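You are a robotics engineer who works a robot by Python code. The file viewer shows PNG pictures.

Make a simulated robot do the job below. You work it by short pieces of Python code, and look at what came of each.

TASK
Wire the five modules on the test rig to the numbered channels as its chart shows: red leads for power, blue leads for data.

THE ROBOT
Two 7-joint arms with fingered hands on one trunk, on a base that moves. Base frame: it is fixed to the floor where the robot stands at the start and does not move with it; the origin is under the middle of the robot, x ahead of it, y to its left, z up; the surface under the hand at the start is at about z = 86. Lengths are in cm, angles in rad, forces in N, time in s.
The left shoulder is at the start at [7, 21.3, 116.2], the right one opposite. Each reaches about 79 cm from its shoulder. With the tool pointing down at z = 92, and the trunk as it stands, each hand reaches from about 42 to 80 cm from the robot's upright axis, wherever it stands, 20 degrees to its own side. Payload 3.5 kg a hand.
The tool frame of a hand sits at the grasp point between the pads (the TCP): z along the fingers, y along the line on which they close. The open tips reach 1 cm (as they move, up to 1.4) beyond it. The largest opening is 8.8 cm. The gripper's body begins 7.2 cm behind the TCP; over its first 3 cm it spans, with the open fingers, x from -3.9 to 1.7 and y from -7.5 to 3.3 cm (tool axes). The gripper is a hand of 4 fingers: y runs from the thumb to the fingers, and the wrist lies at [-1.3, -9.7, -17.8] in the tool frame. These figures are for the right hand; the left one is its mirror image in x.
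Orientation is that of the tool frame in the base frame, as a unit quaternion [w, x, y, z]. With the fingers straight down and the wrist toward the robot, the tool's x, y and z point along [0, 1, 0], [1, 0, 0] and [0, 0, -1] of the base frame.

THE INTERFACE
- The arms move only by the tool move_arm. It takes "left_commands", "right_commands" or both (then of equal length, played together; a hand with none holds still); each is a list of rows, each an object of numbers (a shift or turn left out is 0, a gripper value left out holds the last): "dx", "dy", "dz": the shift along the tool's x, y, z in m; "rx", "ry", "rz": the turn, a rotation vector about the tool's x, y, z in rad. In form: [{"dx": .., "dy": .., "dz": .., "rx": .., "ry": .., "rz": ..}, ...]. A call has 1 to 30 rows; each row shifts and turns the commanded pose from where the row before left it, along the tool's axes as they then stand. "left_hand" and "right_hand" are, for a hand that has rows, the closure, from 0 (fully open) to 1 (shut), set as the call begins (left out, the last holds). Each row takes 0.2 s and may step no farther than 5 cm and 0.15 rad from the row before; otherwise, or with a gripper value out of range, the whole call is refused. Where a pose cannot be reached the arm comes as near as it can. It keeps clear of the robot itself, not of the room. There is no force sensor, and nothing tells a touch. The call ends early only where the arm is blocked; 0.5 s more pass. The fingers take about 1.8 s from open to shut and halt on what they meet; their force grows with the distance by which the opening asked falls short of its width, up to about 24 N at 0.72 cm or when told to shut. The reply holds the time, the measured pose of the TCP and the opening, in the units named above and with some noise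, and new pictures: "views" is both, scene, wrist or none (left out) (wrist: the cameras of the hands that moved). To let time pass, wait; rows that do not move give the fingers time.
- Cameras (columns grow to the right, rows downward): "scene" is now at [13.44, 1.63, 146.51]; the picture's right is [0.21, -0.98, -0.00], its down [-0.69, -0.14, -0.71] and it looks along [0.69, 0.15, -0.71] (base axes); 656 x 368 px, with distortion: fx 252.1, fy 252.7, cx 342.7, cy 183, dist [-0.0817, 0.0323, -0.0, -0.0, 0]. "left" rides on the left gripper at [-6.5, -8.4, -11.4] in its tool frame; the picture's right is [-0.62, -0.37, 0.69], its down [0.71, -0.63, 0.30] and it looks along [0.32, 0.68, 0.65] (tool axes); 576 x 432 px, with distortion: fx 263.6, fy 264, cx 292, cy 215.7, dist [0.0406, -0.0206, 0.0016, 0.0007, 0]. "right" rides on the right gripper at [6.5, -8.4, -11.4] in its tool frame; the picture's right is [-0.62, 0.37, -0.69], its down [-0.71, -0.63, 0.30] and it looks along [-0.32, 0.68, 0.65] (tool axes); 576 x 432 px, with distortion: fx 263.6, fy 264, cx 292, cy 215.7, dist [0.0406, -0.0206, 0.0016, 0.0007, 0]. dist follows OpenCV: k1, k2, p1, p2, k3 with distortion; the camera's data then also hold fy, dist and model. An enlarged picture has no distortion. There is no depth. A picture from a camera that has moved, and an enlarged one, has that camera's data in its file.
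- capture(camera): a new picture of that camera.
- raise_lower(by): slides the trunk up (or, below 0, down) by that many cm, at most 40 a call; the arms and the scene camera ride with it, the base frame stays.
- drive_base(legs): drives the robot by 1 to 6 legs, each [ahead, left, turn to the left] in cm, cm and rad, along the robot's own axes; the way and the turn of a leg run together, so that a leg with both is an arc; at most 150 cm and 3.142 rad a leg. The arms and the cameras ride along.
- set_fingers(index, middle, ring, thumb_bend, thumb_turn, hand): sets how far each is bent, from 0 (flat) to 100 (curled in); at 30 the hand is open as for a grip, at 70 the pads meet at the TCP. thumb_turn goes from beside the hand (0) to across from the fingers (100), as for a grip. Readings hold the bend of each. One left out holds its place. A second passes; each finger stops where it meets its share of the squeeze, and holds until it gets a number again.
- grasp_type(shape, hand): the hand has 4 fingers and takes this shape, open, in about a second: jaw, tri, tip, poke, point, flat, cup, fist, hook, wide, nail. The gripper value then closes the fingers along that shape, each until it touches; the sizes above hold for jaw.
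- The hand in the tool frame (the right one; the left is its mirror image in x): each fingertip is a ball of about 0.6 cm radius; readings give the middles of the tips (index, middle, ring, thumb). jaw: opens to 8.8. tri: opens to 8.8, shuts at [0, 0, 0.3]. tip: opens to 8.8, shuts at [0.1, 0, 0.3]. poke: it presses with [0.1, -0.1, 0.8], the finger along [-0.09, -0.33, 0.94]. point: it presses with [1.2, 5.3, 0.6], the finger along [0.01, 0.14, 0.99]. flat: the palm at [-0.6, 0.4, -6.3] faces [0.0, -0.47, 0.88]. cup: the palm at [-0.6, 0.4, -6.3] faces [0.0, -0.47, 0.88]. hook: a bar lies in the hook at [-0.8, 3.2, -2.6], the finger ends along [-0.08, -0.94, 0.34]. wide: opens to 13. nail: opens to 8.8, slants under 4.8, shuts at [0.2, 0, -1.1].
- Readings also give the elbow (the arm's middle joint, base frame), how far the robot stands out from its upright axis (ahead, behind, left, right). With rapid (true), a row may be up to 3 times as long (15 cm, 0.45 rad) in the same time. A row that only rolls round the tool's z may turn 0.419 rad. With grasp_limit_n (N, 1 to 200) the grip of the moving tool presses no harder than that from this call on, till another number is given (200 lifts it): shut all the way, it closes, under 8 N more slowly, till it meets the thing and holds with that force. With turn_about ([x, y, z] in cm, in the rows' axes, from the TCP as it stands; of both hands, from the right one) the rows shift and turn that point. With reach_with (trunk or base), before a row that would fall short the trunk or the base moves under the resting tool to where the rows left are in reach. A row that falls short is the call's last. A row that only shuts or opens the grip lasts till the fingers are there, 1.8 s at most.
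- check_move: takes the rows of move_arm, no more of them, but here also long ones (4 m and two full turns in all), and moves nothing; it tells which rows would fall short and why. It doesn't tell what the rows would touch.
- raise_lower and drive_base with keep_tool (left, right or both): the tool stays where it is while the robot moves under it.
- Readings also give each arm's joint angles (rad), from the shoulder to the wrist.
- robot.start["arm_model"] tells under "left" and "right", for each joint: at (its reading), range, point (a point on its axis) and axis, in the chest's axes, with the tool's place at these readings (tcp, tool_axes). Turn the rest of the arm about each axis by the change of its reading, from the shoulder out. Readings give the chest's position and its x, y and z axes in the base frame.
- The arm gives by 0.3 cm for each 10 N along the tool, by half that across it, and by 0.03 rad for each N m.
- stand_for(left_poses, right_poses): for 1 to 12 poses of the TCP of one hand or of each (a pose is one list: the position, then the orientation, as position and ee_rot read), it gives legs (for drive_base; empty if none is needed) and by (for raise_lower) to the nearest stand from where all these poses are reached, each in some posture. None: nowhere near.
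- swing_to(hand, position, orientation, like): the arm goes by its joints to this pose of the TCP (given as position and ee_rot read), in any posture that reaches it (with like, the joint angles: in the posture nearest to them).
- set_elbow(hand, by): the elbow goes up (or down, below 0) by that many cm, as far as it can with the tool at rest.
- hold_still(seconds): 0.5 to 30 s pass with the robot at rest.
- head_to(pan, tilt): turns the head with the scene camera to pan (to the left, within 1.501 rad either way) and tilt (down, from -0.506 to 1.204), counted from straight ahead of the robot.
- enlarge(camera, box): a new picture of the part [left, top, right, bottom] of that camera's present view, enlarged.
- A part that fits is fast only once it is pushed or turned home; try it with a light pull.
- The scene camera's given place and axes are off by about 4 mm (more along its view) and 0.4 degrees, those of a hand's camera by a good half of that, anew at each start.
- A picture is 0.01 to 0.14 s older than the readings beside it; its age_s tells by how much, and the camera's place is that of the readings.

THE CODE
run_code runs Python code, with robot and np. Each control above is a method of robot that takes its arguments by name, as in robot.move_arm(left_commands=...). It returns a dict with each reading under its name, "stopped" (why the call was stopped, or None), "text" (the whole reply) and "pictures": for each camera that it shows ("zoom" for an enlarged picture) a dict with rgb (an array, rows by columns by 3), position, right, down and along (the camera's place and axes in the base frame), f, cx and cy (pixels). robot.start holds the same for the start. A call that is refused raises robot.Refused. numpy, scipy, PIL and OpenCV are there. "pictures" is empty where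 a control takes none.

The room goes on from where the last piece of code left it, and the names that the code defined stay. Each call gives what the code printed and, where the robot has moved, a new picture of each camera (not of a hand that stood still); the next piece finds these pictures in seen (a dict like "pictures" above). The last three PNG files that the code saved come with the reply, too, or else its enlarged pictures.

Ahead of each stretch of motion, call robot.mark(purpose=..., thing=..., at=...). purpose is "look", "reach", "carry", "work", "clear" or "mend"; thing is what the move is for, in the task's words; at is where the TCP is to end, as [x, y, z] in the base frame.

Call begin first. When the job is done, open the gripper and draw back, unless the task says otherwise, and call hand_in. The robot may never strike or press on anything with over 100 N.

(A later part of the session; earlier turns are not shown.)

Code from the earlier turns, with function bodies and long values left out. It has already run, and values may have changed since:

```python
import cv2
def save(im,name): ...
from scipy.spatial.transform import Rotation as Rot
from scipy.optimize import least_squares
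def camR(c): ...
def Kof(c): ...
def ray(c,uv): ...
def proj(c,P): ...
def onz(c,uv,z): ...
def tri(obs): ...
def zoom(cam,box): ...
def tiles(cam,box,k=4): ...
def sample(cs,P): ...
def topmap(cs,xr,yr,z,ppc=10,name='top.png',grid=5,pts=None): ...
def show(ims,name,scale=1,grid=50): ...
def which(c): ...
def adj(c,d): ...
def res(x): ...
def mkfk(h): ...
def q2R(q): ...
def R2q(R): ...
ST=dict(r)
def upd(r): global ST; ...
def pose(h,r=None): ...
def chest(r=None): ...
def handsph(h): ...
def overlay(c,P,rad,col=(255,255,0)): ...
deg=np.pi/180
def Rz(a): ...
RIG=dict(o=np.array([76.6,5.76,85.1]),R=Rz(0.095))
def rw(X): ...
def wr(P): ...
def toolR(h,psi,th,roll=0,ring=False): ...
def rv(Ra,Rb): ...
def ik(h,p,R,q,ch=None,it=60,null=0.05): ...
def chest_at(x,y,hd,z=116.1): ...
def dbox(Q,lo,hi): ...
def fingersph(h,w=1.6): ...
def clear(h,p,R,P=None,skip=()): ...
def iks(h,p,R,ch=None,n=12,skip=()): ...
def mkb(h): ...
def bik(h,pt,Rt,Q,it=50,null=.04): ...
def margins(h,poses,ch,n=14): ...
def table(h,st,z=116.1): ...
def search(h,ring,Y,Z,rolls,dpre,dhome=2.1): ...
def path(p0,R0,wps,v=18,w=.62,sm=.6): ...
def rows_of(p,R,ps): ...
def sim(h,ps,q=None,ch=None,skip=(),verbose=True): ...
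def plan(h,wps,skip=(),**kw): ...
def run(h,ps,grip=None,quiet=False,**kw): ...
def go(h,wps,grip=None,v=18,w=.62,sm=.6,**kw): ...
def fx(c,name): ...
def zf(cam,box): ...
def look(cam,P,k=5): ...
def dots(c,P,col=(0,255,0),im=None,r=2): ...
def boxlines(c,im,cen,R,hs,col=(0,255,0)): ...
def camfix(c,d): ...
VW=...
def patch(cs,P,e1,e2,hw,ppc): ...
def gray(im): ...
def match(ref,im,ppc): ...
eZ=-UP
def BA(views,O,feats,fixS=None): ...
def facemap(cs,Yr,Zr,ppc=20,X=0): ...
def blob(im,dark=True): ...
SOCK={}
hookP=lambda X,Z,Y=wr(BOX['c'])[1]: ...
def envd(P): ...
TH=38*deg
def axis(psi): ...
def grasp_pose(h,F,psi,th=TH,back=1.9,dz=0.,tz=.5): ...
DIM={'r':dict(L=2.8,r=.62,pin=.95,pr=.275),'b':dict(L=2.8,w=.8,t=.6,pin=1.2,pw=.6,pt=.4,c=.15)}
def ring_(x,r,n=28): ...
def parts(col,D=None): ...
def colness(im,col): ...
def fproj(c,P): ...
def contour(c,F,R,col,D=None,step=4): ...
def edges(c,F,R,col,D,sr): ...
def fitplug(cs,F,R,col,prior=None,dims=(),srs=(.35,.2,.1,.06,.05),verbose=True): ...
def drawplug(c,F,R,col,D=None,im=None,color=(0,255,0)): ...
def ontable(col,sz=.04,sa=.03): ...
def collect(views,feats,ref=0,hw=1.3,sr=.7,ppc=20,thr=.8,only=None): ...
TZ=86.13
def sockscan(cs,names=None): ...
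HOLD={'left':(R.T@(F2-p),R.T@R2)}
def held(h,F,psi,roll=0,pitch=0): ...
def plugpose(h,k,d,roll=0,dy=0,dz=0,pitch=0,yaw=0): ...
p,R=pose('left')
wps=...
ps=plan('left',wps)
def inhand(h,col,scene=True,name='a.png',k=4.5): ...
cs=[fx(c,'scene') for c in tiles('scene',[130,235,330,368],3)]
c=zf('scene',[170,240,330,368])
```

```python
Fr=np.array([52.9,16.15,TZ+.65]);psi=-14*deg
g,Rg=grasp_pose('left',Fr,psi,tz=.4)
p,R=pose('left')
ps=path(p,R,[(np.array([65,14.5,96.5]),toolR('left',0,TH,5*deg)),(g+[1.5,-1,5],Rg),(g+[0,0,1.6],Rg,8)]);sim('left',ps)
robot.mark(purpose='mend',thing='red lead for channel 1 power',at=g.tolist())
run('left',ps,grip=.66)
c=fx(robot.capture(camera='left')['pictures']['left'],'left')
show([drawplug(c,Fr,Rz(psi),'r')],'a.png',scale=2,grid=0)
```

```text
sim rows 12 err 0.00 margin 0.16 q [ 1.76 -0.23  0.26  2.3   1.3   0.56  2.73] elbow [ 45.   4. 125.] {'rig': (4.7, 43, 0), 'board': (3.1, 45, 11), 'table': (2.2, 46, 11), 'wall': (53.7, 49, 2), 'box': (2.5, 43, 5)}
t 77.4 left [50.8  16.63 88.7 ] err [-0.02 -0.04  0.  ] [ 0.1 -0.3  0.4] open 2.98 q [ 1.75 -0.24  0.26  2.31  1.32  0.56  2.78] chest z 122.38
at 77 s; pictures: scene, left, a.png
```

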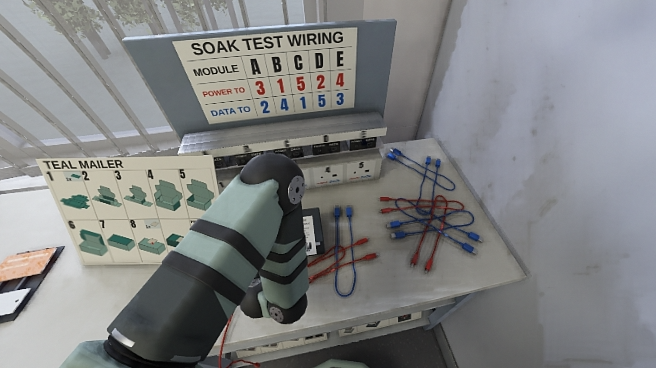

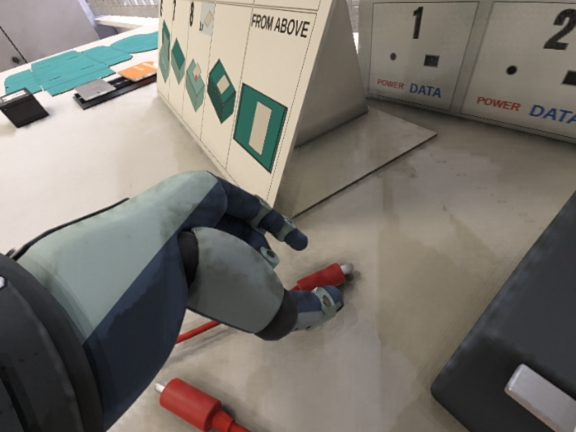

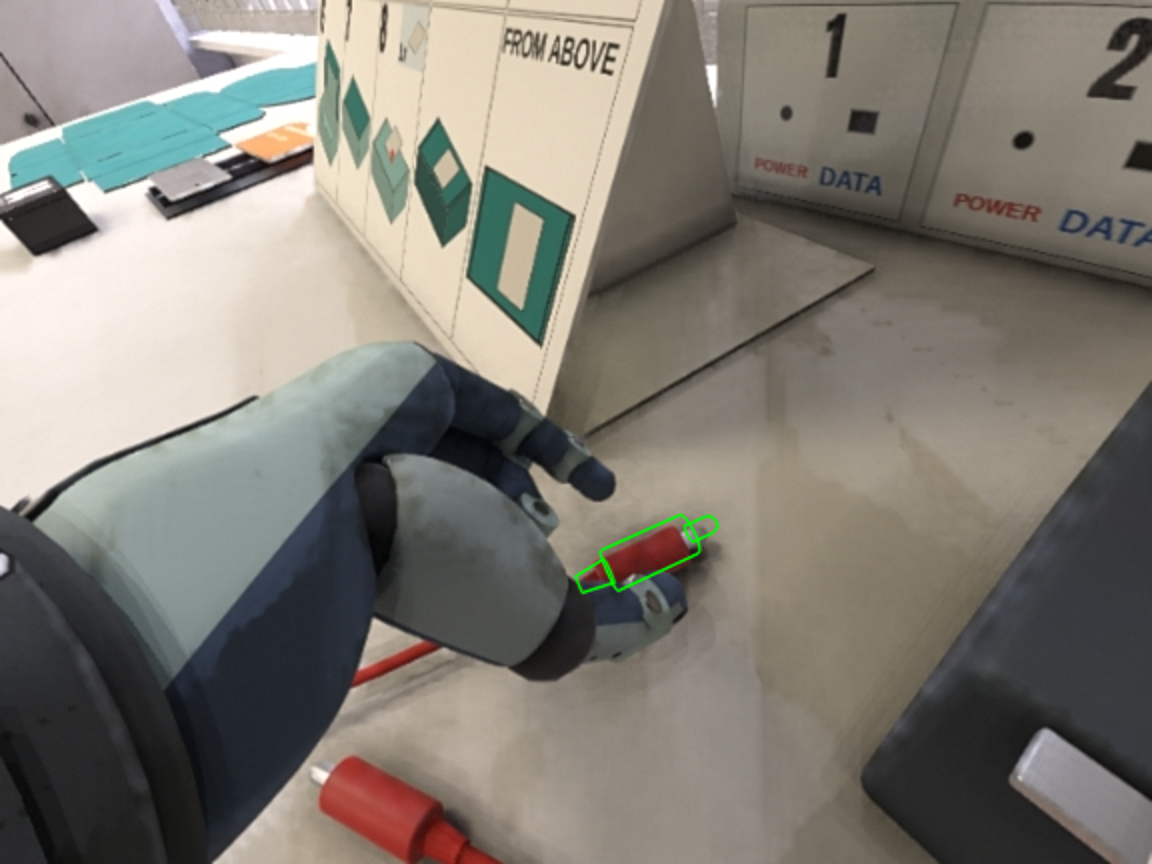

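```python
print('brace',wr(onz(c,(367.5,112.5),TZ+.45)),wr(onz(c,(296,147),TZ+.45)),'plate corner',wr(onz(c,(437,133),TZ+.45)))
c1=look('left',[Fr-axis(psi)*1.6],4)
Fa,Ra,_=fitplug([c1],Fr-axis(psi)*.4,Rz(psi),'r',prior=ontable('r'))
psi=np.arctan2(Ra[1,0],Ra[0,0])
g,Rg=grasp_pose('left',Fa,psi,back=1.8,tz=.4,dz=0.0)
go('left',[(g,Rg)],v=4,sm=.4)
c2=look('left',[Fa-axis(psi)*1.6],4);F2,R2,_=fitplug([c2],Fa,Ra,'r',prior=ontable('r'))
p,R=pose('left');print('in tool',R.T@(F2-p),R.T@R2[:,0],np.array(ST['left_fingertips'])[[0,3]],np.array(ST['left_fingertips'])[[0,3]]@R.T+p)
show([drawplug(c1,Fa,Ra,'r'),drawplug(c2,F2,R2,'r')],'a.png',scale=1.3,grid=0)
```

```text
brace [-4.35  23.929  0.49 ] [-13.837  25.73    0.49 ] plate corner [-4.614 15.855  0.49 ]
fit r F [52.413 15.995 86.76 ] yaw -25.7 pitch -0.6 roll 0.0 n [56] {}
t 78.6 left [50.64 16.82 87.17] err [ 0.07 -0.06  0.09] [-0.1  0.2 -0.2] open 2.98 q [ 1.64 -0.26  0.12  2.32  1.37  0.81  2.8 ] chest z 122.38
fit r F [52.471 16.098 86.703] yaw -13.2 pitch -1.0 roll 0.1 n [141] {}
in tool [-1.265  0.138  1.572] [-0.761  0.213  0.613] [[-0.01  2.15  0.34]
 [ 0.06 -2.17  0.21]] [[51.762 18.667 86.906]
 [49.778 14.827 86.969]]
at 79 s; pictures: scene, left, a.png
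```

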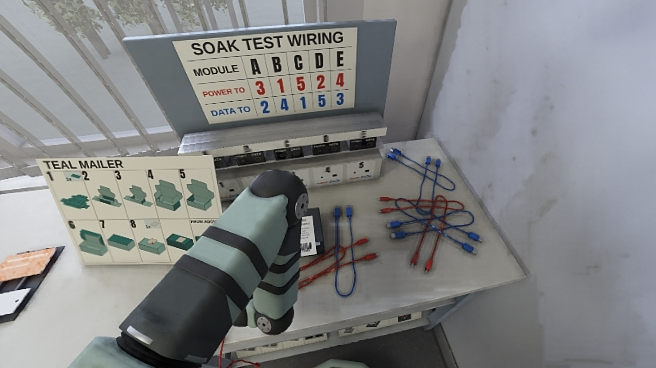

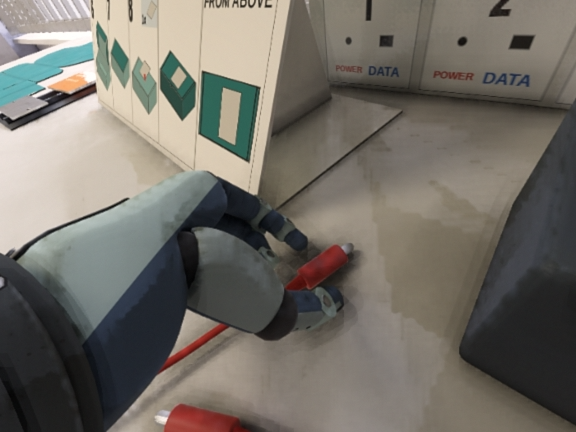

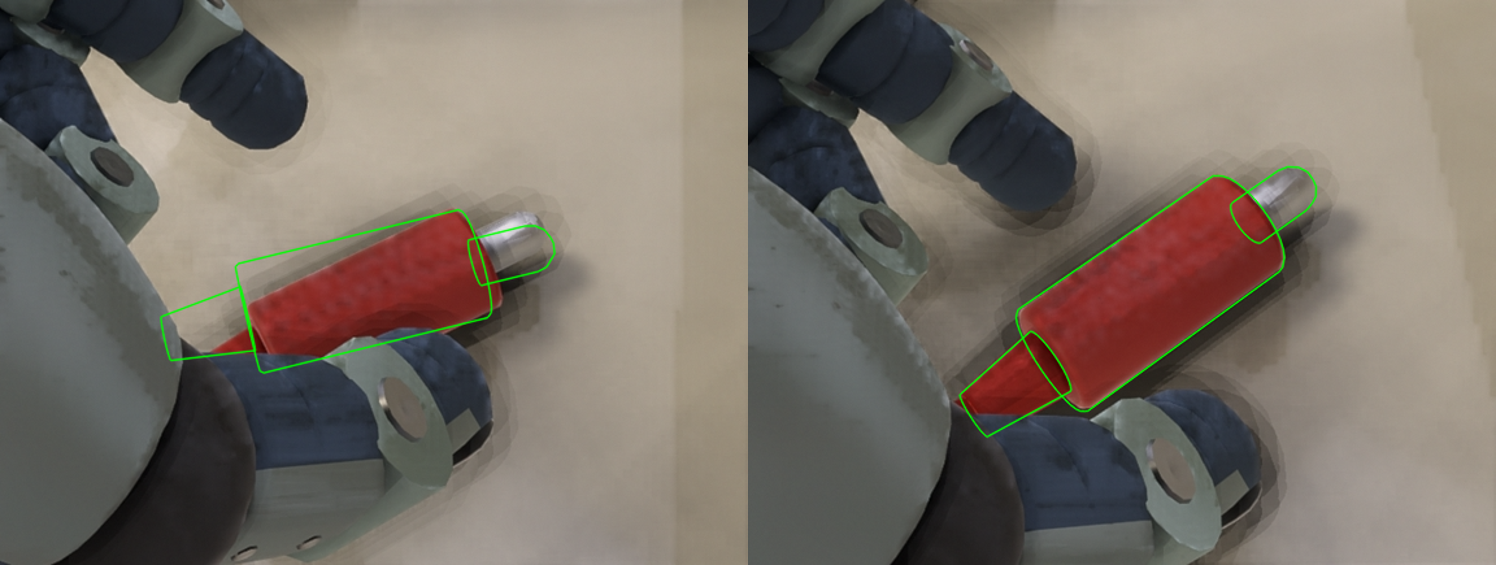

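```python
psi=np.arctan2(R2[1,0],R2[0,0]);Fa=F2.copy();Fa[2]=TZ+.6
g,Rg=grasp_pose('left',Fa,psi,back=1.8,tz=.35,dz=-0.02)
go('left',[(g,Rg)],v=3,sm=.2)
p,R=pose('left');print(np.array(ST['left_fingertips'])[[0,3]]@R.T+p)
r=upd(robot.move_arm(left_commands=[{}],left_hand=1.0,grasp_limit_n=8))
p,R=pose('left');print(r['time'],p,ST['left_opening'],ST['left_bend'],ST['left_fingertips'])
HOLD['left']=(R.T@(Fa-p),R.T@Rz(psi))
def tipoff(h):
    f,Rp=HOLD[h];ft=np.array(ST[h+'_fingertips'])[[0,3]];return ((ft-f)@Rp).round(2).tolist()
inhand('left','r',scene=False,name='a.png');print(tipoff('left'))
robot.mark(purpose='carry',thing='red lead for channel 2 power',at=plugpose('left','2P',0)[0].tolist())
go('left',[(p+[2.5,-.3,3],R)],v=6)
inhand('left','r',scene=False,name='b.png');print(tipoff('left'))
```

```text
t 79.7 left [50.38 16.62 87.  ] err [-0.13  0.06  0.01] [ 0.1 -0.2  0.2] open 3.03 q [ 1.7  -0.25  0.24  2.26  1.32  0.56  2.78] chest z 122.38
[[51.093 18.66  86.741]
 [50.068 14.556 86.934]]
80.4 [50.38 16.67 87.04] 1.44 [61.0, 93.0, 95.0, 63.0, 100.0] [[0.01, 1.51, 0.34], [0.7, -0.29, -4.02], [2.1, -0.6, -4.76], [-0.15, -1.51, 0.34]]
fit r F [52.607 16.126 86.701] yaw -13.0 pitch -1.4 roll 0.0 n [167] {}
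 in tool [-1.589 -0.023  1.686] [-0.769  0.004  0.64 ] was [-1.508 -0.081  1.586] [-0.785 -0.     0.62 ] tips [ 0.01  1.51  0.34 -0.15 -1.51  0.34] rig [-22.013  12.625   0.611]
[[-2.08, 1.54, 0.02], [-1.97, -1.48, 0.11]]
t 82.1 left [53.04 16.25 89.87] err [ 0.16 -0.12 -0.17] [ 0.1  0.2 -0.1] open 0.94 q [ 1.86 -0.18  0.28  2.28  1.24  0.53  2.61] chest z 122.38
fit r F [55.079 15.865 89.538] yaw -13.3 pitch -2.6 roll -0.2 n [113] {}
 in tool [-1.427  0.091  1.54 ] [-0.758 -0.001  0.652] was [-1.589 -0.023  1.686] [-0.769  0.004  0.64 ] tips [-0.12  0.98  0.31 -0.02 -1.09  0.2 ] rig [-19.58   12.115   3.448]
[[-1.79, 0.89, 0.08], [-1.94, -1.18, 0.09]]
at 83 s; pictures: scene, left, a.png, b.png
```

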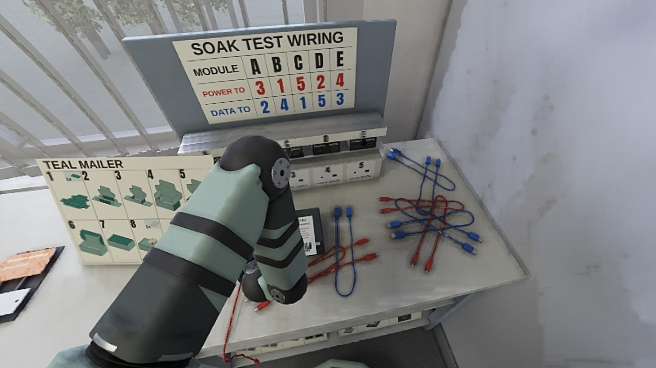

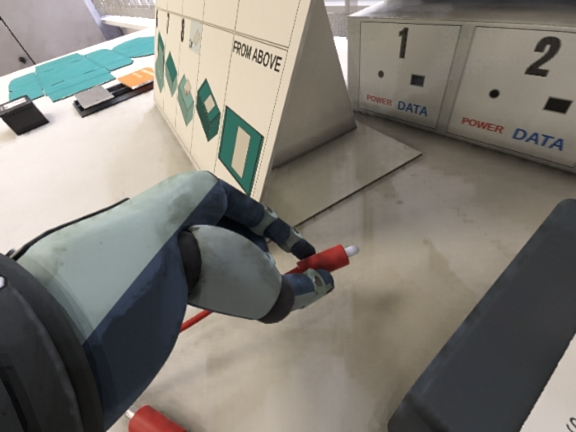

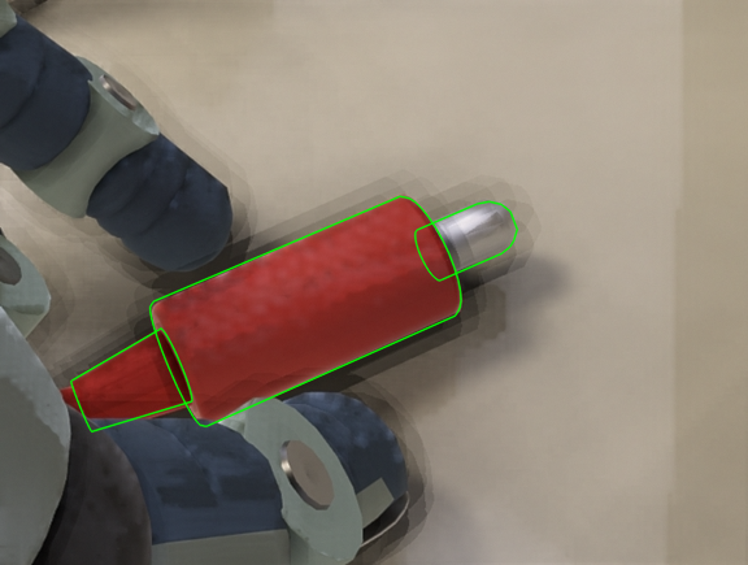

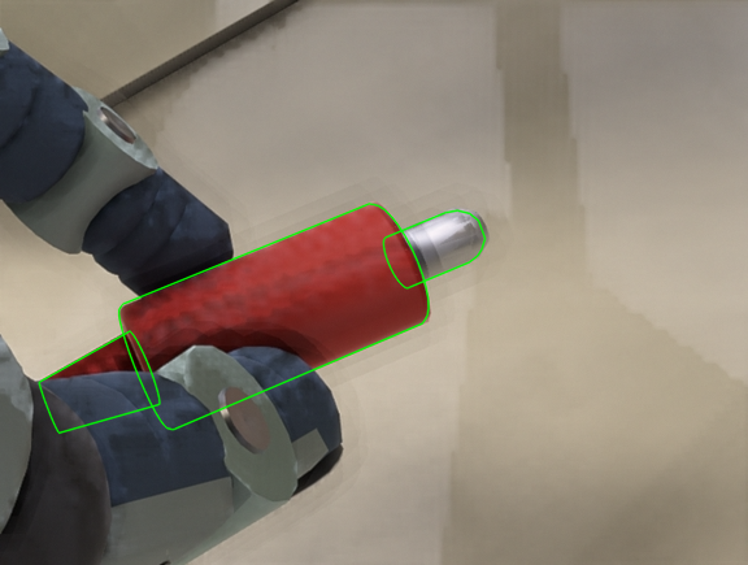

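```python
wps=[plugpose('left','2P',9,0,-1.2,1.5,yaw=-8*deg),plugpose('left','2P',3.5,0,0,.2),plugpose('left','2P',1.6)+(5,)]
p,R=pose('left');ps=path(p,R,wps,v=14);sim('left',ps)
run('left',ps)
F2,R2,c1=inhand('left','r',scene=False,name='a.png');print(tipoff('left'),'rig',wr(F2)-SOCK['2P'],R2[:,0]@RIG['R'])
def sockout(k):
    a=np.linspace(0,2*np.pi,24);up=k[0].isalpha()
    if k[1]=='P': r=.39 if up else .34;o=np.c_[0*a,r*np.cos(a),r*np.sin(a)]
    else: w,t=(.715,.52) if up else (.67,.475);o=np.array([[0,w,t],[0,-w,t],[0,-w,-t],[0,w,-t],[0,w,t]])
    return rw(SOCK[k]+o)
def line(c,im,P,col=(255,255,0)):
    cv2.polylines(im,[(fproj(c,P)*16).astype(np.int32)],False,col,1,cv2.LINE_AA,4);return im
im=drawplug(c1,F2,R2,'r');line(c1,im,sockout('2P'));line(c1,im,np.array([F2,F2+R2[:,0]*1.6]),(0,255,255))
show([im],'a.png',scale=2,grid=0)
```

```text
sim rows 11 err 0.01 margin 0.23 q [1.82 0.   0.26 1.41 1.08 0.08 1.93] elbow [ 47.  10. 127.] {'rig': (3.5, 43, 10), 'board': (2.3, 41, 2), 'table': (3.5, 46, 0), 'wall': (56.5, 49, 7), 'box': (2.3, 21, 8)}
t 85.3 left [70.79 18.44 91.29] err [-0.01  0.08 -0.04] [ 0.2 -0.   0.1] open 0.82 q [ 1.85 -0.03  0.21  1.46  1.03  0.07  1.98] chest z 122.16
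fit r F [73.071 18.806 91.274] yaw 8.9 pitch 3.1 roll -0.4 n [107] {}
 in tool [-1.738  0.139  1.516] [-0.792  0.057  0.608] was [-1.427  0.091  1.54 ] [-0.758 -0.001  0.652] tips [-0.12  0.98  0.31 -0.24 -1.15  0.31] rig [-1.383 13.221  5.184]
[[-1.97, 0.96, -0.02], [-1.99, -1.18, 0.04]] rig [-1.383  0.121  0.184] [0.997 0.055 0.055]
at 86 s; pictures: scene, left, a.png
```

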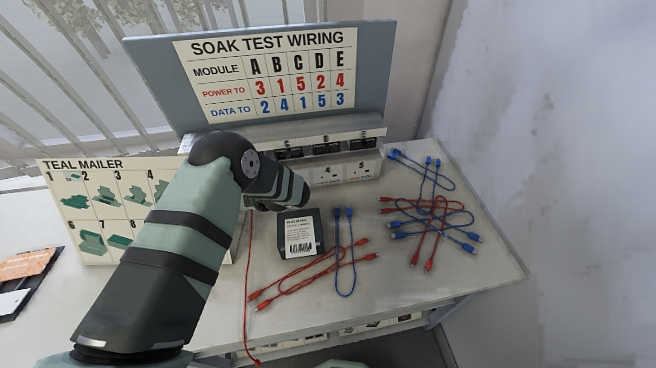

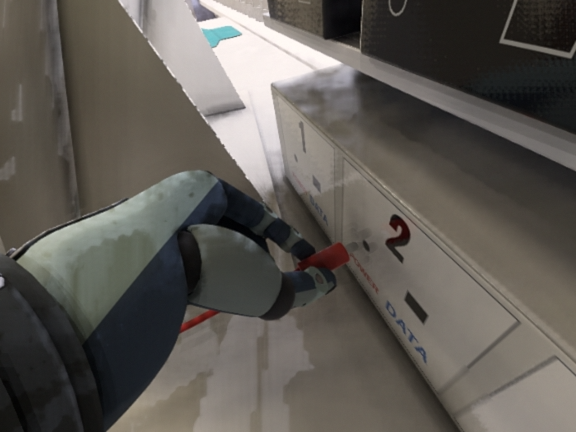

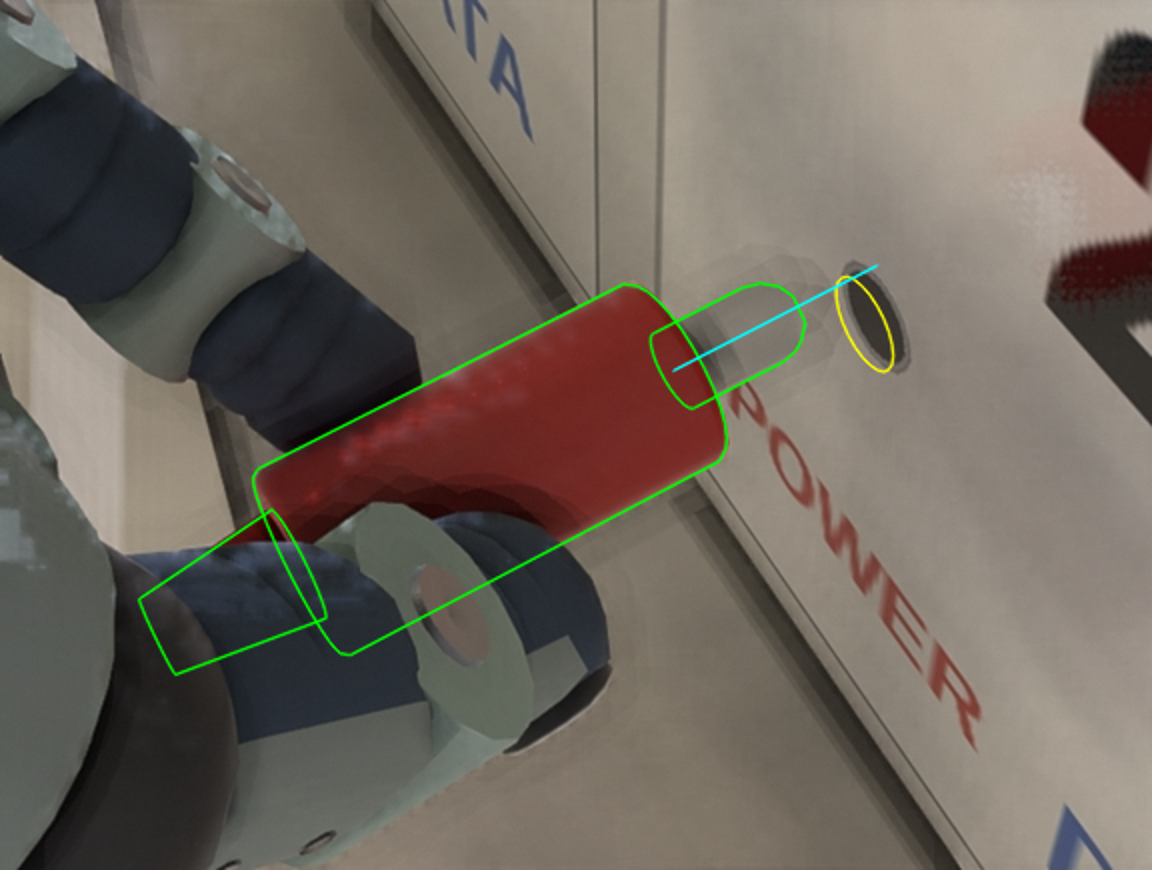

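```python
PPC=20
csr=[fx(c,'scene') for c in VW[11][1]]
cells=[facemap(csr,(yc-7,yc+7),(-.5,21.5),PPC).astype(np.float32) for yc in (11,0,-11)]
CELL=np.median(cells,0).astype(np.uint8)
def cellpatch(dy,z,hw):
    i=int(round((7-dy)*PPC));j=int(round((21.5-z)*PPC));n=int(hw*PPC);return CELL[j-n:j+n+1,i-n:i+n+1]
FP=[(2.1,5,.7),(-2.1,5,1.0),(3.0,2.2,.7),(1.2,2.2,.7),(-1.1,2.2,.8),(-3.1,2.2,.8),(5,9.5,.45),(-5,9.5,.45),(5,.65,.45),(-5,.65,.45),(2.1,16.5,.7),(-2.1,16.5,.95),(3,18.2,.55),(1.2,18.2,.55),(-1.3,18.2,.6),(-2.9,18.2,.6)]
def rigfix(h,k,cs=None,verbose=True,rad=13):
    yc=round(SOCK[k][1]/11)*11
    if cs is None:
        c0=robot.capture(camera=h)['pictures'][h]
        box=[288,0,576,216],[288,190,576,406]
        if h=='right': box=[0,0,288,216],[0,190,288,406]
        cs=[zoom(h,b) for b in box]+[c0]
    cs=[fx(c,h) for c in cs];C=cs[0]['position'];Rc=camR(cs[0]);e1=-RIG['R'][:,1];x=np.zeros(6)
    def apply(c,x):
        c2=dict(c);c2['position']=C+x[:3];c2['right'],c2['down'],c2['along']=(Rot.from_rotvec(x[3:]).as_matrix()@Rc).T;return c2
    for it,sr in enumerate((1.0,.35)):
        cc=[apply(c,x) for c in cs];M=[]
        for y0 in (yc-11,yc,yc+11):
            if abs(y0)>23: continue
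            for dy,z,hw in FP:
                X=np.array([0,y0+dy,z])
                if np.linalg.norm(X-SOCK[k])>rad: continue
                P=rw(X);im=patch(cc,P,e1,eZ,hw+sr,PPC)
                if (im.sum(2)==0).mean()>.1: continue
                d,s=match(cellpatch(dy,z,hw),im,PPC)
                if s>.72:
                    v=P+d[0]*e1+d[1]*eZ-cc[0]['position'];M.append((P,camR(cc[0]).T@v/np.linalg.norm(v),X))
        if len(M)<2: print('few matches',len(M));break
        Pm=np.array([m[0] for m in M]);Dm=np.array([m[1] for m in M])
        def res(x):
            q=(Pm-C-x[:3])@(Rot.from_rotvec(x[3:]).as_matrix()@Rc);L=np.linalg.norm(q,axis=1)[:,None]
            return np.r_[x[:3]/.2,x[3:]/.004,((q/L-Dm)*L/.015).ravel()]
        s=least_squares(res,x,loss='cauchy' if it else 'soft_l1');x=s.x
    if verbose and len(M)>=2: print(' rigfix n',len(M),'shift(rig)',x[:3]@RIG['R'],'rot',x[3:]/deg,'resid',np.round(np.abs(res(x)[6:]).reshape(-1,3).max(1)*.015,2))
    return lambda c: apply(fx(c,h),x),x
def measure(h,k,col,name='a.png',show_=True):
    ap,x=rigfix(h,k);p,R=pose(h);f,Rp=HOLD[h]
    F2,R2,c1=inhand(h,col,scene=False,name=name)
    C=c1['position'];Rx=Rot.from_rotvec(x[3:]).as_matrix();Ft=C+x[:3]+Rx@(F2-C);Rt=Rx@R2
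    e=wr(Ft)-SOCK[k];Rr=RIG['R'].T@Rt;tip=e+Rr[:,0]*DIM[col]['pin']
    print(' front',e,'tip',tip,'yaw %.1f pitch %.1f roll %.1f'%(np.arctan2(Rr[1,0],Rr[0,0])/deg,np.arcsin(Rr[2,0])/deg,np.arctan2(Rr[2,1],Rr[2,2])/deg),'tips',tipoff(h))
    c=ap(c1);im=drawplug(c,Ft,Rt,col);line(c,im,sockout(k));line(c,im,np.array([Ft,Ft+Rt[:,0]*(-e[0])/Rr[0,0]]),(0,255,255))
    show([im,c['rgb']],name,scale=1.3,grid=0)
    return Ft,Rt
Ft,Rt=measure('left','2P','r')
show([CELL],'b.png',scale=1.5,grid=0)
```

```text
rigfix n 15 shift(rig) [-0.028  0.12  -0.154] rot [-0.086 -0.015 -0.034] resid [0.02 0.01 0.01 0.   0.   0.   0.02 0.   0.01 0.03 0.03 0.02 0.   0.   0.01]
fit r F [73.071 18.807 91.268] yaw 9.0 pitch 2.8 roll -0.4 n [105] {}
 in tool [-1.734  0.14   1.52 ] [-0.788  0.058  0.613] was [-1.738  0.139  1.516] [-0.792  0.057  0.608] tips [-0.12  0.98  0.31 -0.24 -1.15  0.31] rig [-1.383 13.222  5.178]
 front [-1.405  0.22   0.012] tip [-0.438  0.273  0.06 ] yaw 3.1 pitch 2.8 roll -0.5 tips [[-1.97, 0.96, -0.03], [-1.99, -1.18, 0.03]]
at 86 s; pictures: a.png, b.png
```

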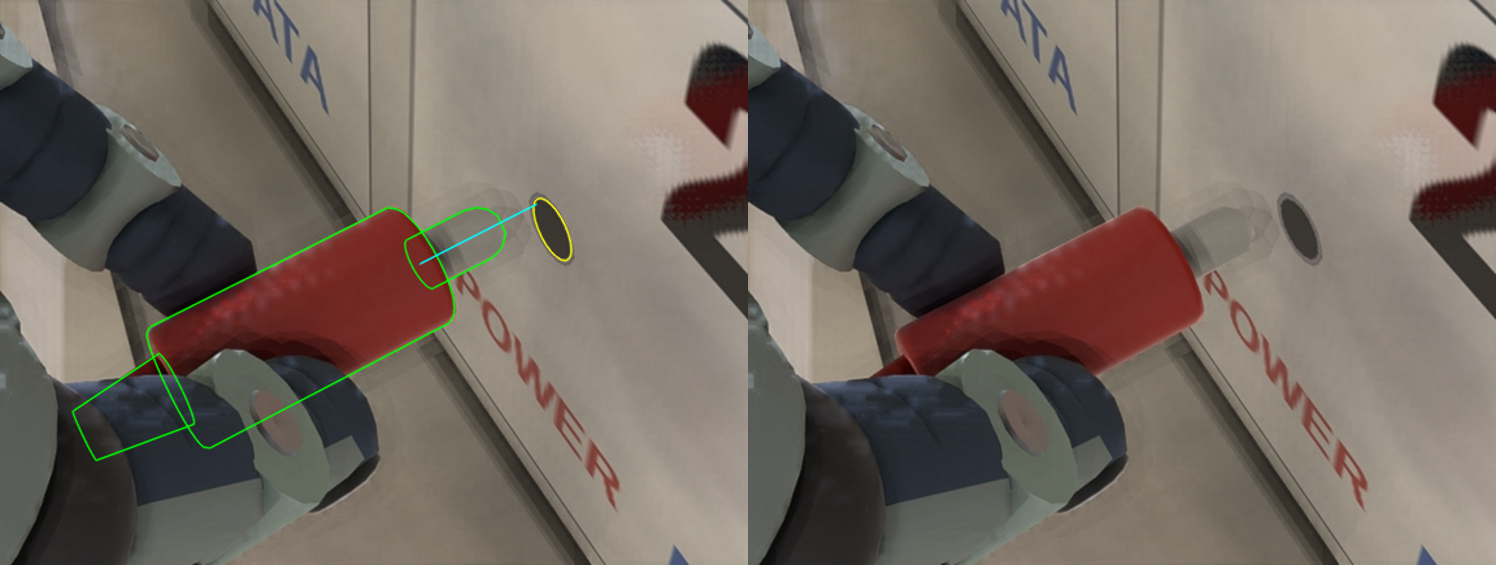

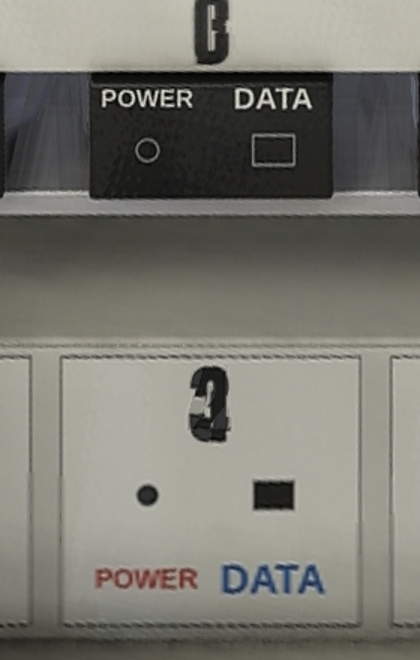

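```python
def target(h,k,Ft,Rt,d,col,gain=1.,dy=0,dz=0):
    # measured-frame tool pose that brings the plug (truly at Ft,Rt) onto socket k's axis, front d before the face
    p,R=pose(h);Rr=RIG['R'].T@Rt
    if col=='r':
        a=np.cross(Rr[:,0],[1,0,0]);w=RIG['R']@(a/max(np.linalg.norm(a),1e-9)*np.arcsin(np.linalg.norm(a)))
    else:
        D=np.eye(3) if Rr[2,2]>0 else np.diag([1.,-1,-1]);w=RIG['R']@Rot.from_matrix(D@Rr.T).as_rotvec()
    dR=Rot.from_rotvec(w*gain).as_matrix();f=HOLD[h][0];Fm=p+R@f;L=DIM[col]['pin']
    tip_now=Ft+Rt[:,0]*L;tip_goal=rw(SOCK[k]+[L-d,dy,dz])
    return Fm+Rt[:,0]*L+(tip_goal-tip_now)-dR@(R@f+Rt[:,0]*L),dR@R
robot.mark(purpose='work',thing='red lead for channel 2 power',at=target('left','2P',Ft,Rt,0,'r')[0].tolist())
go('left',[target('left','2P',Ft,Rt,1.3,'r')+(1.0,),target('left','2P',Ft,Rt,.45,'r')+(1.2,)],sm=.2)
Ft,Rt=measure('left','2P','r')
```

```text
t 87.5 left [71.61 18.48 91.42] err [-0.14  0.04  0.03] [-0.   0.  -0.1] open 0.72 q [ 1.87 -0.01  0.2   1.44  0.97  0.05  1.88] chest z 122.33
 rigfix n 13 shift(rig) [ 0.037  0.218 -0.053] rot [ 0.007  0.112 -0.126] resid [0.   0.02 0.01 0.   0.   0.   0.04 0.01 0.   0.02 0.05 0.01 0.01]
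fit r F [73.797 18.684 90.882] yaw 5.2 pitch 1.8 roll -0.4 n [100] {}
 in tool [-1.404  0.104  1.77 ] [-0.808  0.044  0.587] was [-1.734  0.14   1.52 ] [-0.788  0.058  0.613] tips [ 0.    1.11  0.39 -0.12 -1.    0.23] rig [-0.673 13.027  4.792]
 front [-0.644  0.139 -0.267] tip [ 0.325  0.126 -0.238] yaw -0.7 pitch 1.7 roll -0.4 tips [[-1.9, 1.09, 0.3], [-1.99, -1.02, 0.49]]
at 87 s; pictures: scene, left, a.png
```

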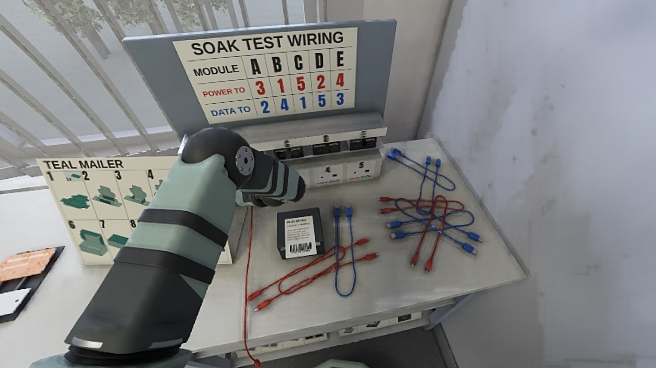

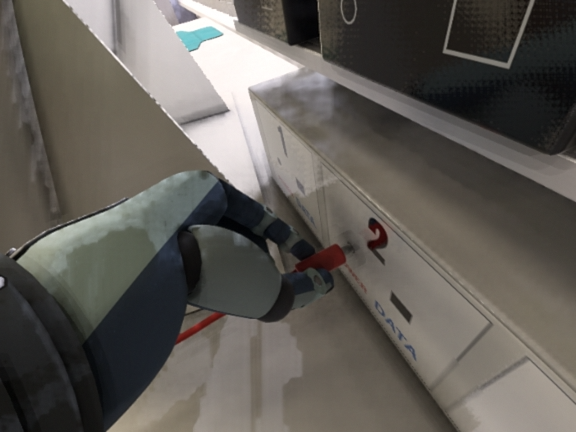

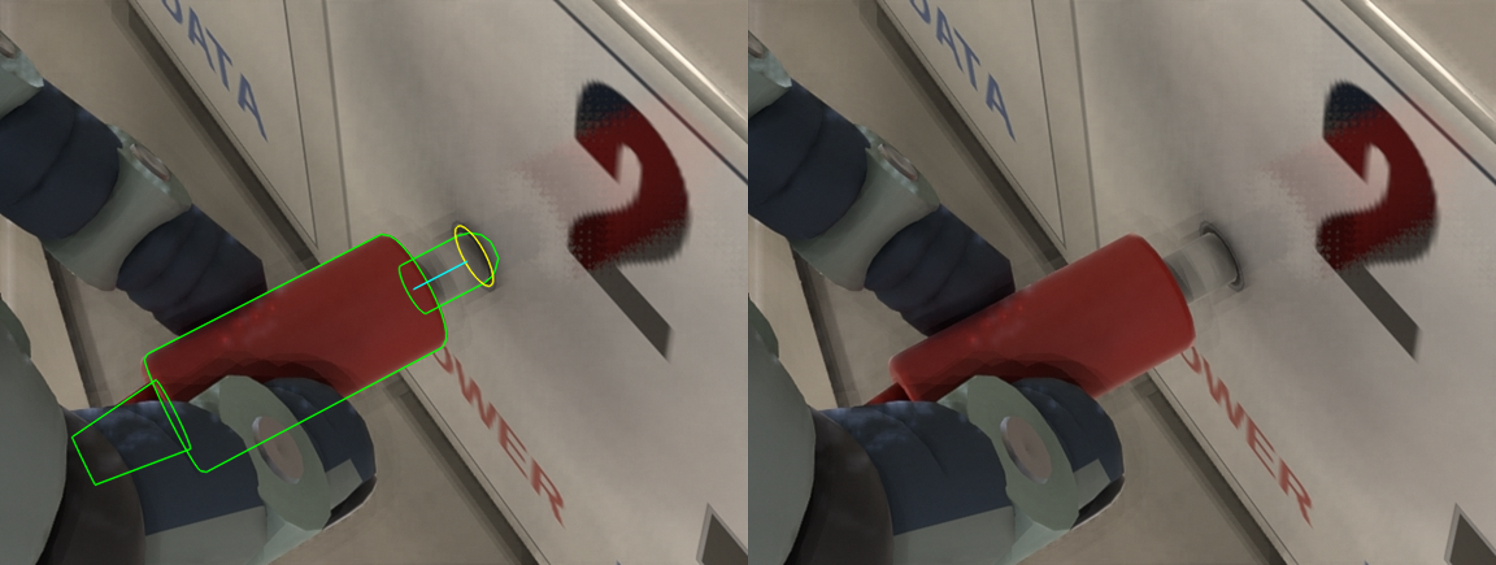

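```python
def shift(h,X,v=1.2,sm=.2,grip=None,**kw):
    p,R=pose(h);return go(h,[(p+RIG['R']@np.array(X,float),R)],v=v,sm=sm,grip=grip,**kw)
def inhand(h,col,scene=False,name='a.png',k=4.5,free=False,srs=(.5,.3,.15,.08,.05,.04)):
    p,R=pose(h);f,Rp=HOLD[h];F=p+R@f;Rw=R@Rp
    c1=look(h,[F-Rw[:,0]*.5],k);ft=np.array(ST[h+'_fingertips']);mid=p+R@((ft[0]+ft[3])/2+TIPB[h]);yv=R[:,1]
    def pr(F2,R2):
        x=(mid-F2)@R2[:,0];o=F2+R2[:,0]*x-mid
        return np.array([o@yv/.03,o@np.cross(R2[:,0],yv)/(.1 if col=='r' else .2),R2[:,0]@yv/.03]+([R2[:,2]@yv/.04] if col=='b' else []))
    F2,R2,_=fitplug([c1],F,Rw,col,prior=pr,srs=srs,verbose=False)
    print(' in tool',R.T@(F2-p),R.T@R2[:,0],'was',f,Rp[:,0],'tips',ft[[0,3]].ravel())
    HOLD[h]=(R.T@(F2-p),R.T@R2);ims=[drawplug(c1,F2,R2,col)]
    if scene: ims.append(drawplug(look('scene',[F2],6),F2,R2,col))
    show(ims,name,scale=1.3,grid=0);return F2,R2,c1
TIPB={'left':np.array([0,.08,0]),'right':np.array([0,.08,0])}
shift('left',[1.0,0,0])
Ft,Rt=measure('left','2P','r')
```

```text
t 89.2 left [72.65 18.58 91.69] err [ 0.05 -0.    0.27] [-0.1 -0.1  0. ] open 0.7 q [ 1.86 -0.01  0.18  1.39  0.96  0.04  1.84] chest z 122.23
 rigfix n 9 shift(rig) [-0.002  0.148  0.068] rot [-0.018  0.056 -0.045] resid [0.   0.02 0.   0.   0.   0.01 0.03 0.   0.  ]
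 in tool [-2.265  0.099  3.179] [-0.585  0.001  0.811] was [-1.404  0.104  1.77 ] [-0.808  0.044  0.587] tips [-0.14  0.58  0.24 -0.02 -0.55  0.07]
 front [ 1.906 -0.025 -0.453] tip [ 2.836 -0.076 -0.725] yaw -3.1 pitch -16.3 roll -0.7 tips [[-3.63, 0.48, -0.0], [-3.84, -0.65, -0.01]]
at 89 s; pictures: scene, left, a.png
```

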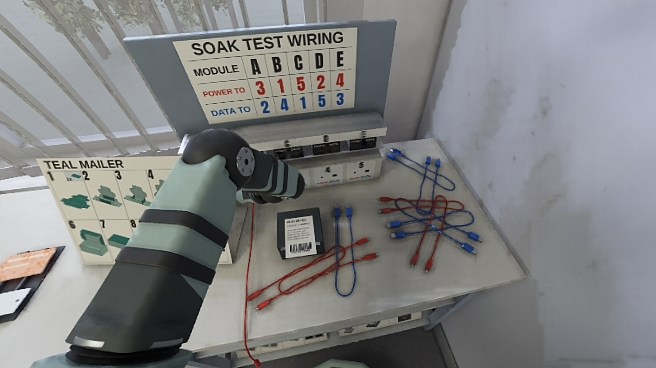

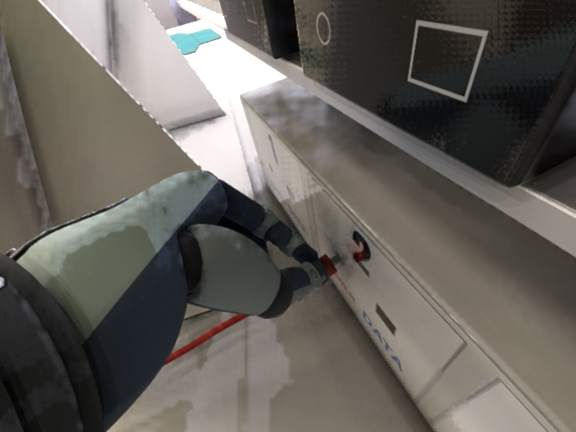

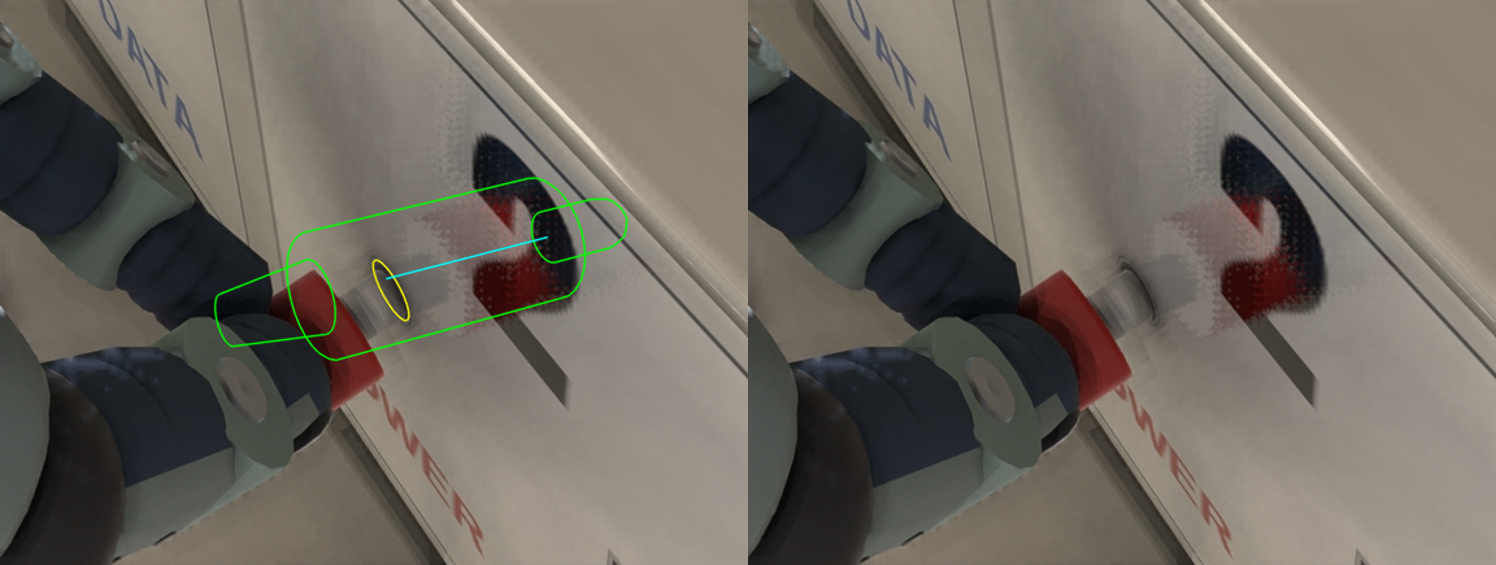

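```python
def axisline(c,im,k,L=6):
    return line(c,im,rw(SOCK[k]+np.array([[0,0,0],[-L,0,0]])),(0,255,255))
def freefit(h,k,col,d0,name='a.png',pr=True):
    ap,x=rigfix(h,k);c=ap(look(h,[rw(SOCK[k]+[-1.8,0,0])],4))
    F0=rw(SOCK[k]+[-d0,0,0]);L=DIM[col]['pin']
    def prior(F,R):
        a=RIG['R'].T@R[:,0];e=wr(F)-SOCK[k];m=e-a*e[0]/a[0]
        return m[1:]/.04
    F,R,_=fitplug([c],F0,RIG['R'],col,prior=prior if pr else None,srs=(.3,.15,.08,.05,.04),verbose=False)
    Rr=RIG['R'].T@R;e=wr(F)-SOCK[k]
    print(' plug front',e,'yaw %.1f pitch %.1f roll %.1f'%(np.arctan2(Rr[1,0],Rr[0,0])/deg,np.arcsin(Rr[2,0])/deg,np.arctan2(Rr[2,1],Rr[2,2])/deg))
    p,Rt=pose(h);print(' tips rel socket',wr(np.array(ST[h+'_fingertips'])[[0,3]]@Rt.T+p+x[:3])-SOCK[k])
    im=drawplug(c,F,R,col);line(c,im,sockout(k));axisline(c,im,k);show([im,c['rgb']],name,scale=1.3,grid=0);return F,R,x
F,R,x=freefit('left','2P','r',.64,'a.png')
robot.mark(purpose='mend',thing='red lead for channel 2 power')
p,R=pose('left')
run('left',[(p,R)]*2+path(p,R,[(p+RIG['R']@[-1.9,0,0],R)],v=3,sm=.2),grip=.7)
F,R,x=freefit('left','2P','r',.64,'b.png')
```

```text
rigfix n 9 shift(rig) [-0.001  0.149  0.074] rot [-0.023  0.07  -0.06 ] resid [0.   0.02 0.01 0.   0.   0.01 0.03 0.01 0.  ]
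 plug front [-0.528 -0.013 -0.125] yaw 0.9 pitch 11.6 roll 0.3
 tips rel socket [[-1.537  0.653  0.571]
 [-1.797 -0.464  0.63 ]]
t 91.5 left [70.89 18.27 91.48] err [ 0.13 -0.12 -0.21] [ 0.2  0.2 -0.2] open 2.75 q [ 1.88 -0.    0.21  1.49  0.99  0.08  1.9 ] chest z 122.26
 rigfix n 12 shift(rig) [-0.034  0.041 -0.066] rot [ 0.008 -0.022 -0.028] resid [0.01 0.   0.02 0.   0.   0.   0.02 0.   0.01 0.03 0.   0.  ]
 plug front [-0.529  0.003 -0.134] yaw -0.2 pitch 10.1 roll -0.1
 tips rel socket [[-3.382  1.717  0.162]
 [-3.569 -2.178  0.244]]
at 92 s; pictures: scene, left, a.png, b.png
```

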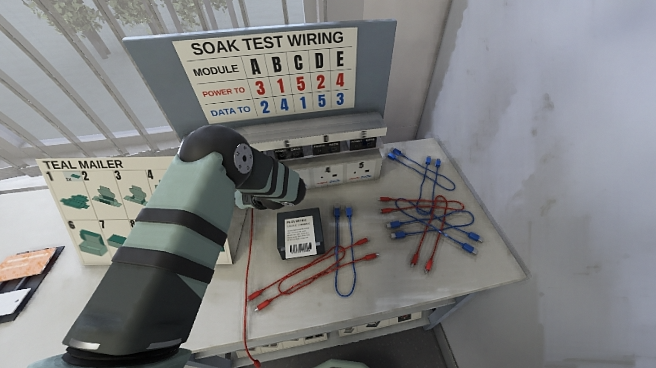

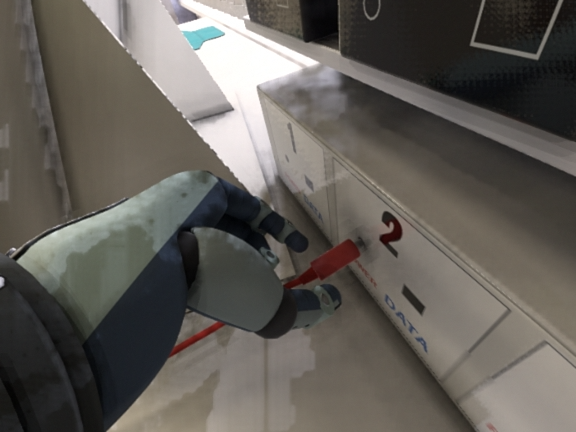

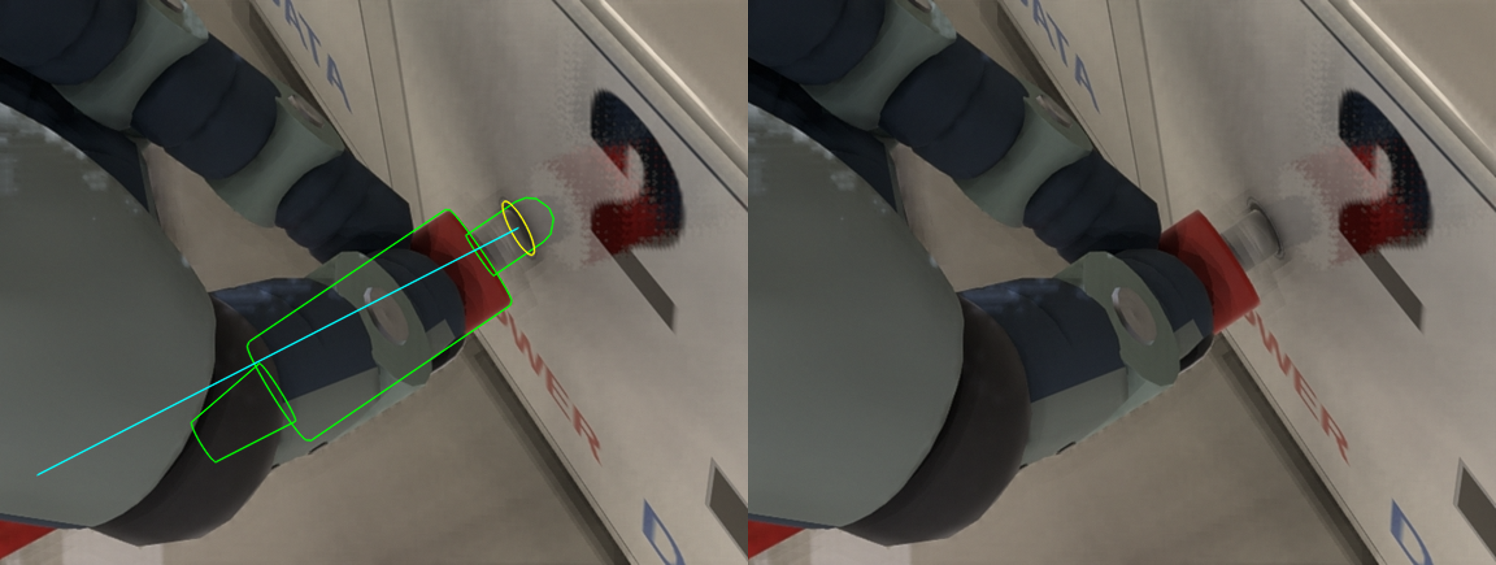

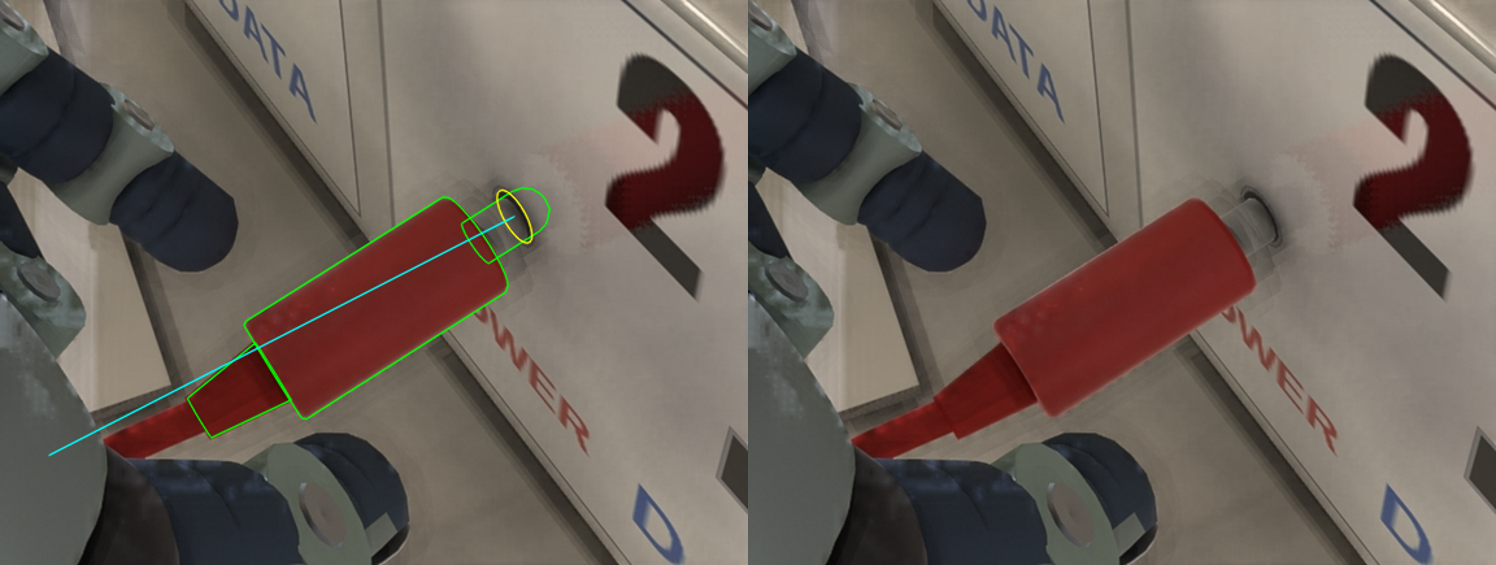

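```python
def tipsmid(h):
    p,R=pose(h);return (np.array(ST[h+'_fingertips'])[[0,3]]@R.T+p).mean(0)
def closefor(h,n=8,rows=4):
    r=upd(robot.move_arm(**{h+'_commands':[{}]*rows,h+'_hand':1.0,'grasp_limit_n':n}));print('t',r['time'],'open',ST[h+'_opening'],np.array(ST[h+'_fingertips'])[[0,3]].ravel());return r
G=F-R[:,0]*3.28
d=(G-tipsmid('left')-x[:3])@RIG['R'];print(d)
shift('left',d,v=2)
closefor('left',8,5)
F,R,x=freefit('left','2P','r',.53,'a.png')
```

```text
[-0.283  0.246 -0.912]
t 92.6 left [70.44 18.4  90.56] err [-0.14 -0.09 -0.01] [ 0.  -0.   0.1] open 2.75 q [ 1.86 -0.    0.2   1.49  0.98  0.09  1.92] chest z 122.26
t 95.0 open 0.29 [-0.04  0.38  0.4   0.01 -1.14  0.25]
 rigfix n 13 shift(rig) [-0.058  0.023  0.015] rot [-0.026  0.014 -0.001] resid [0.04 0.01 0.01 0.   0.   0.   0.02 0.02 0.01 0.02 0.01 0.01 0.01]
 plug front [-0.493 -0.005 -0.128] yaw -0.8 pitch 10.3 roll 0.2
 tips rel socket [[-3.85   0.394 -0.797]
 [-4.066 -1.116 -0.705]]
at 95 s; pictures: scene, left, a.png
```

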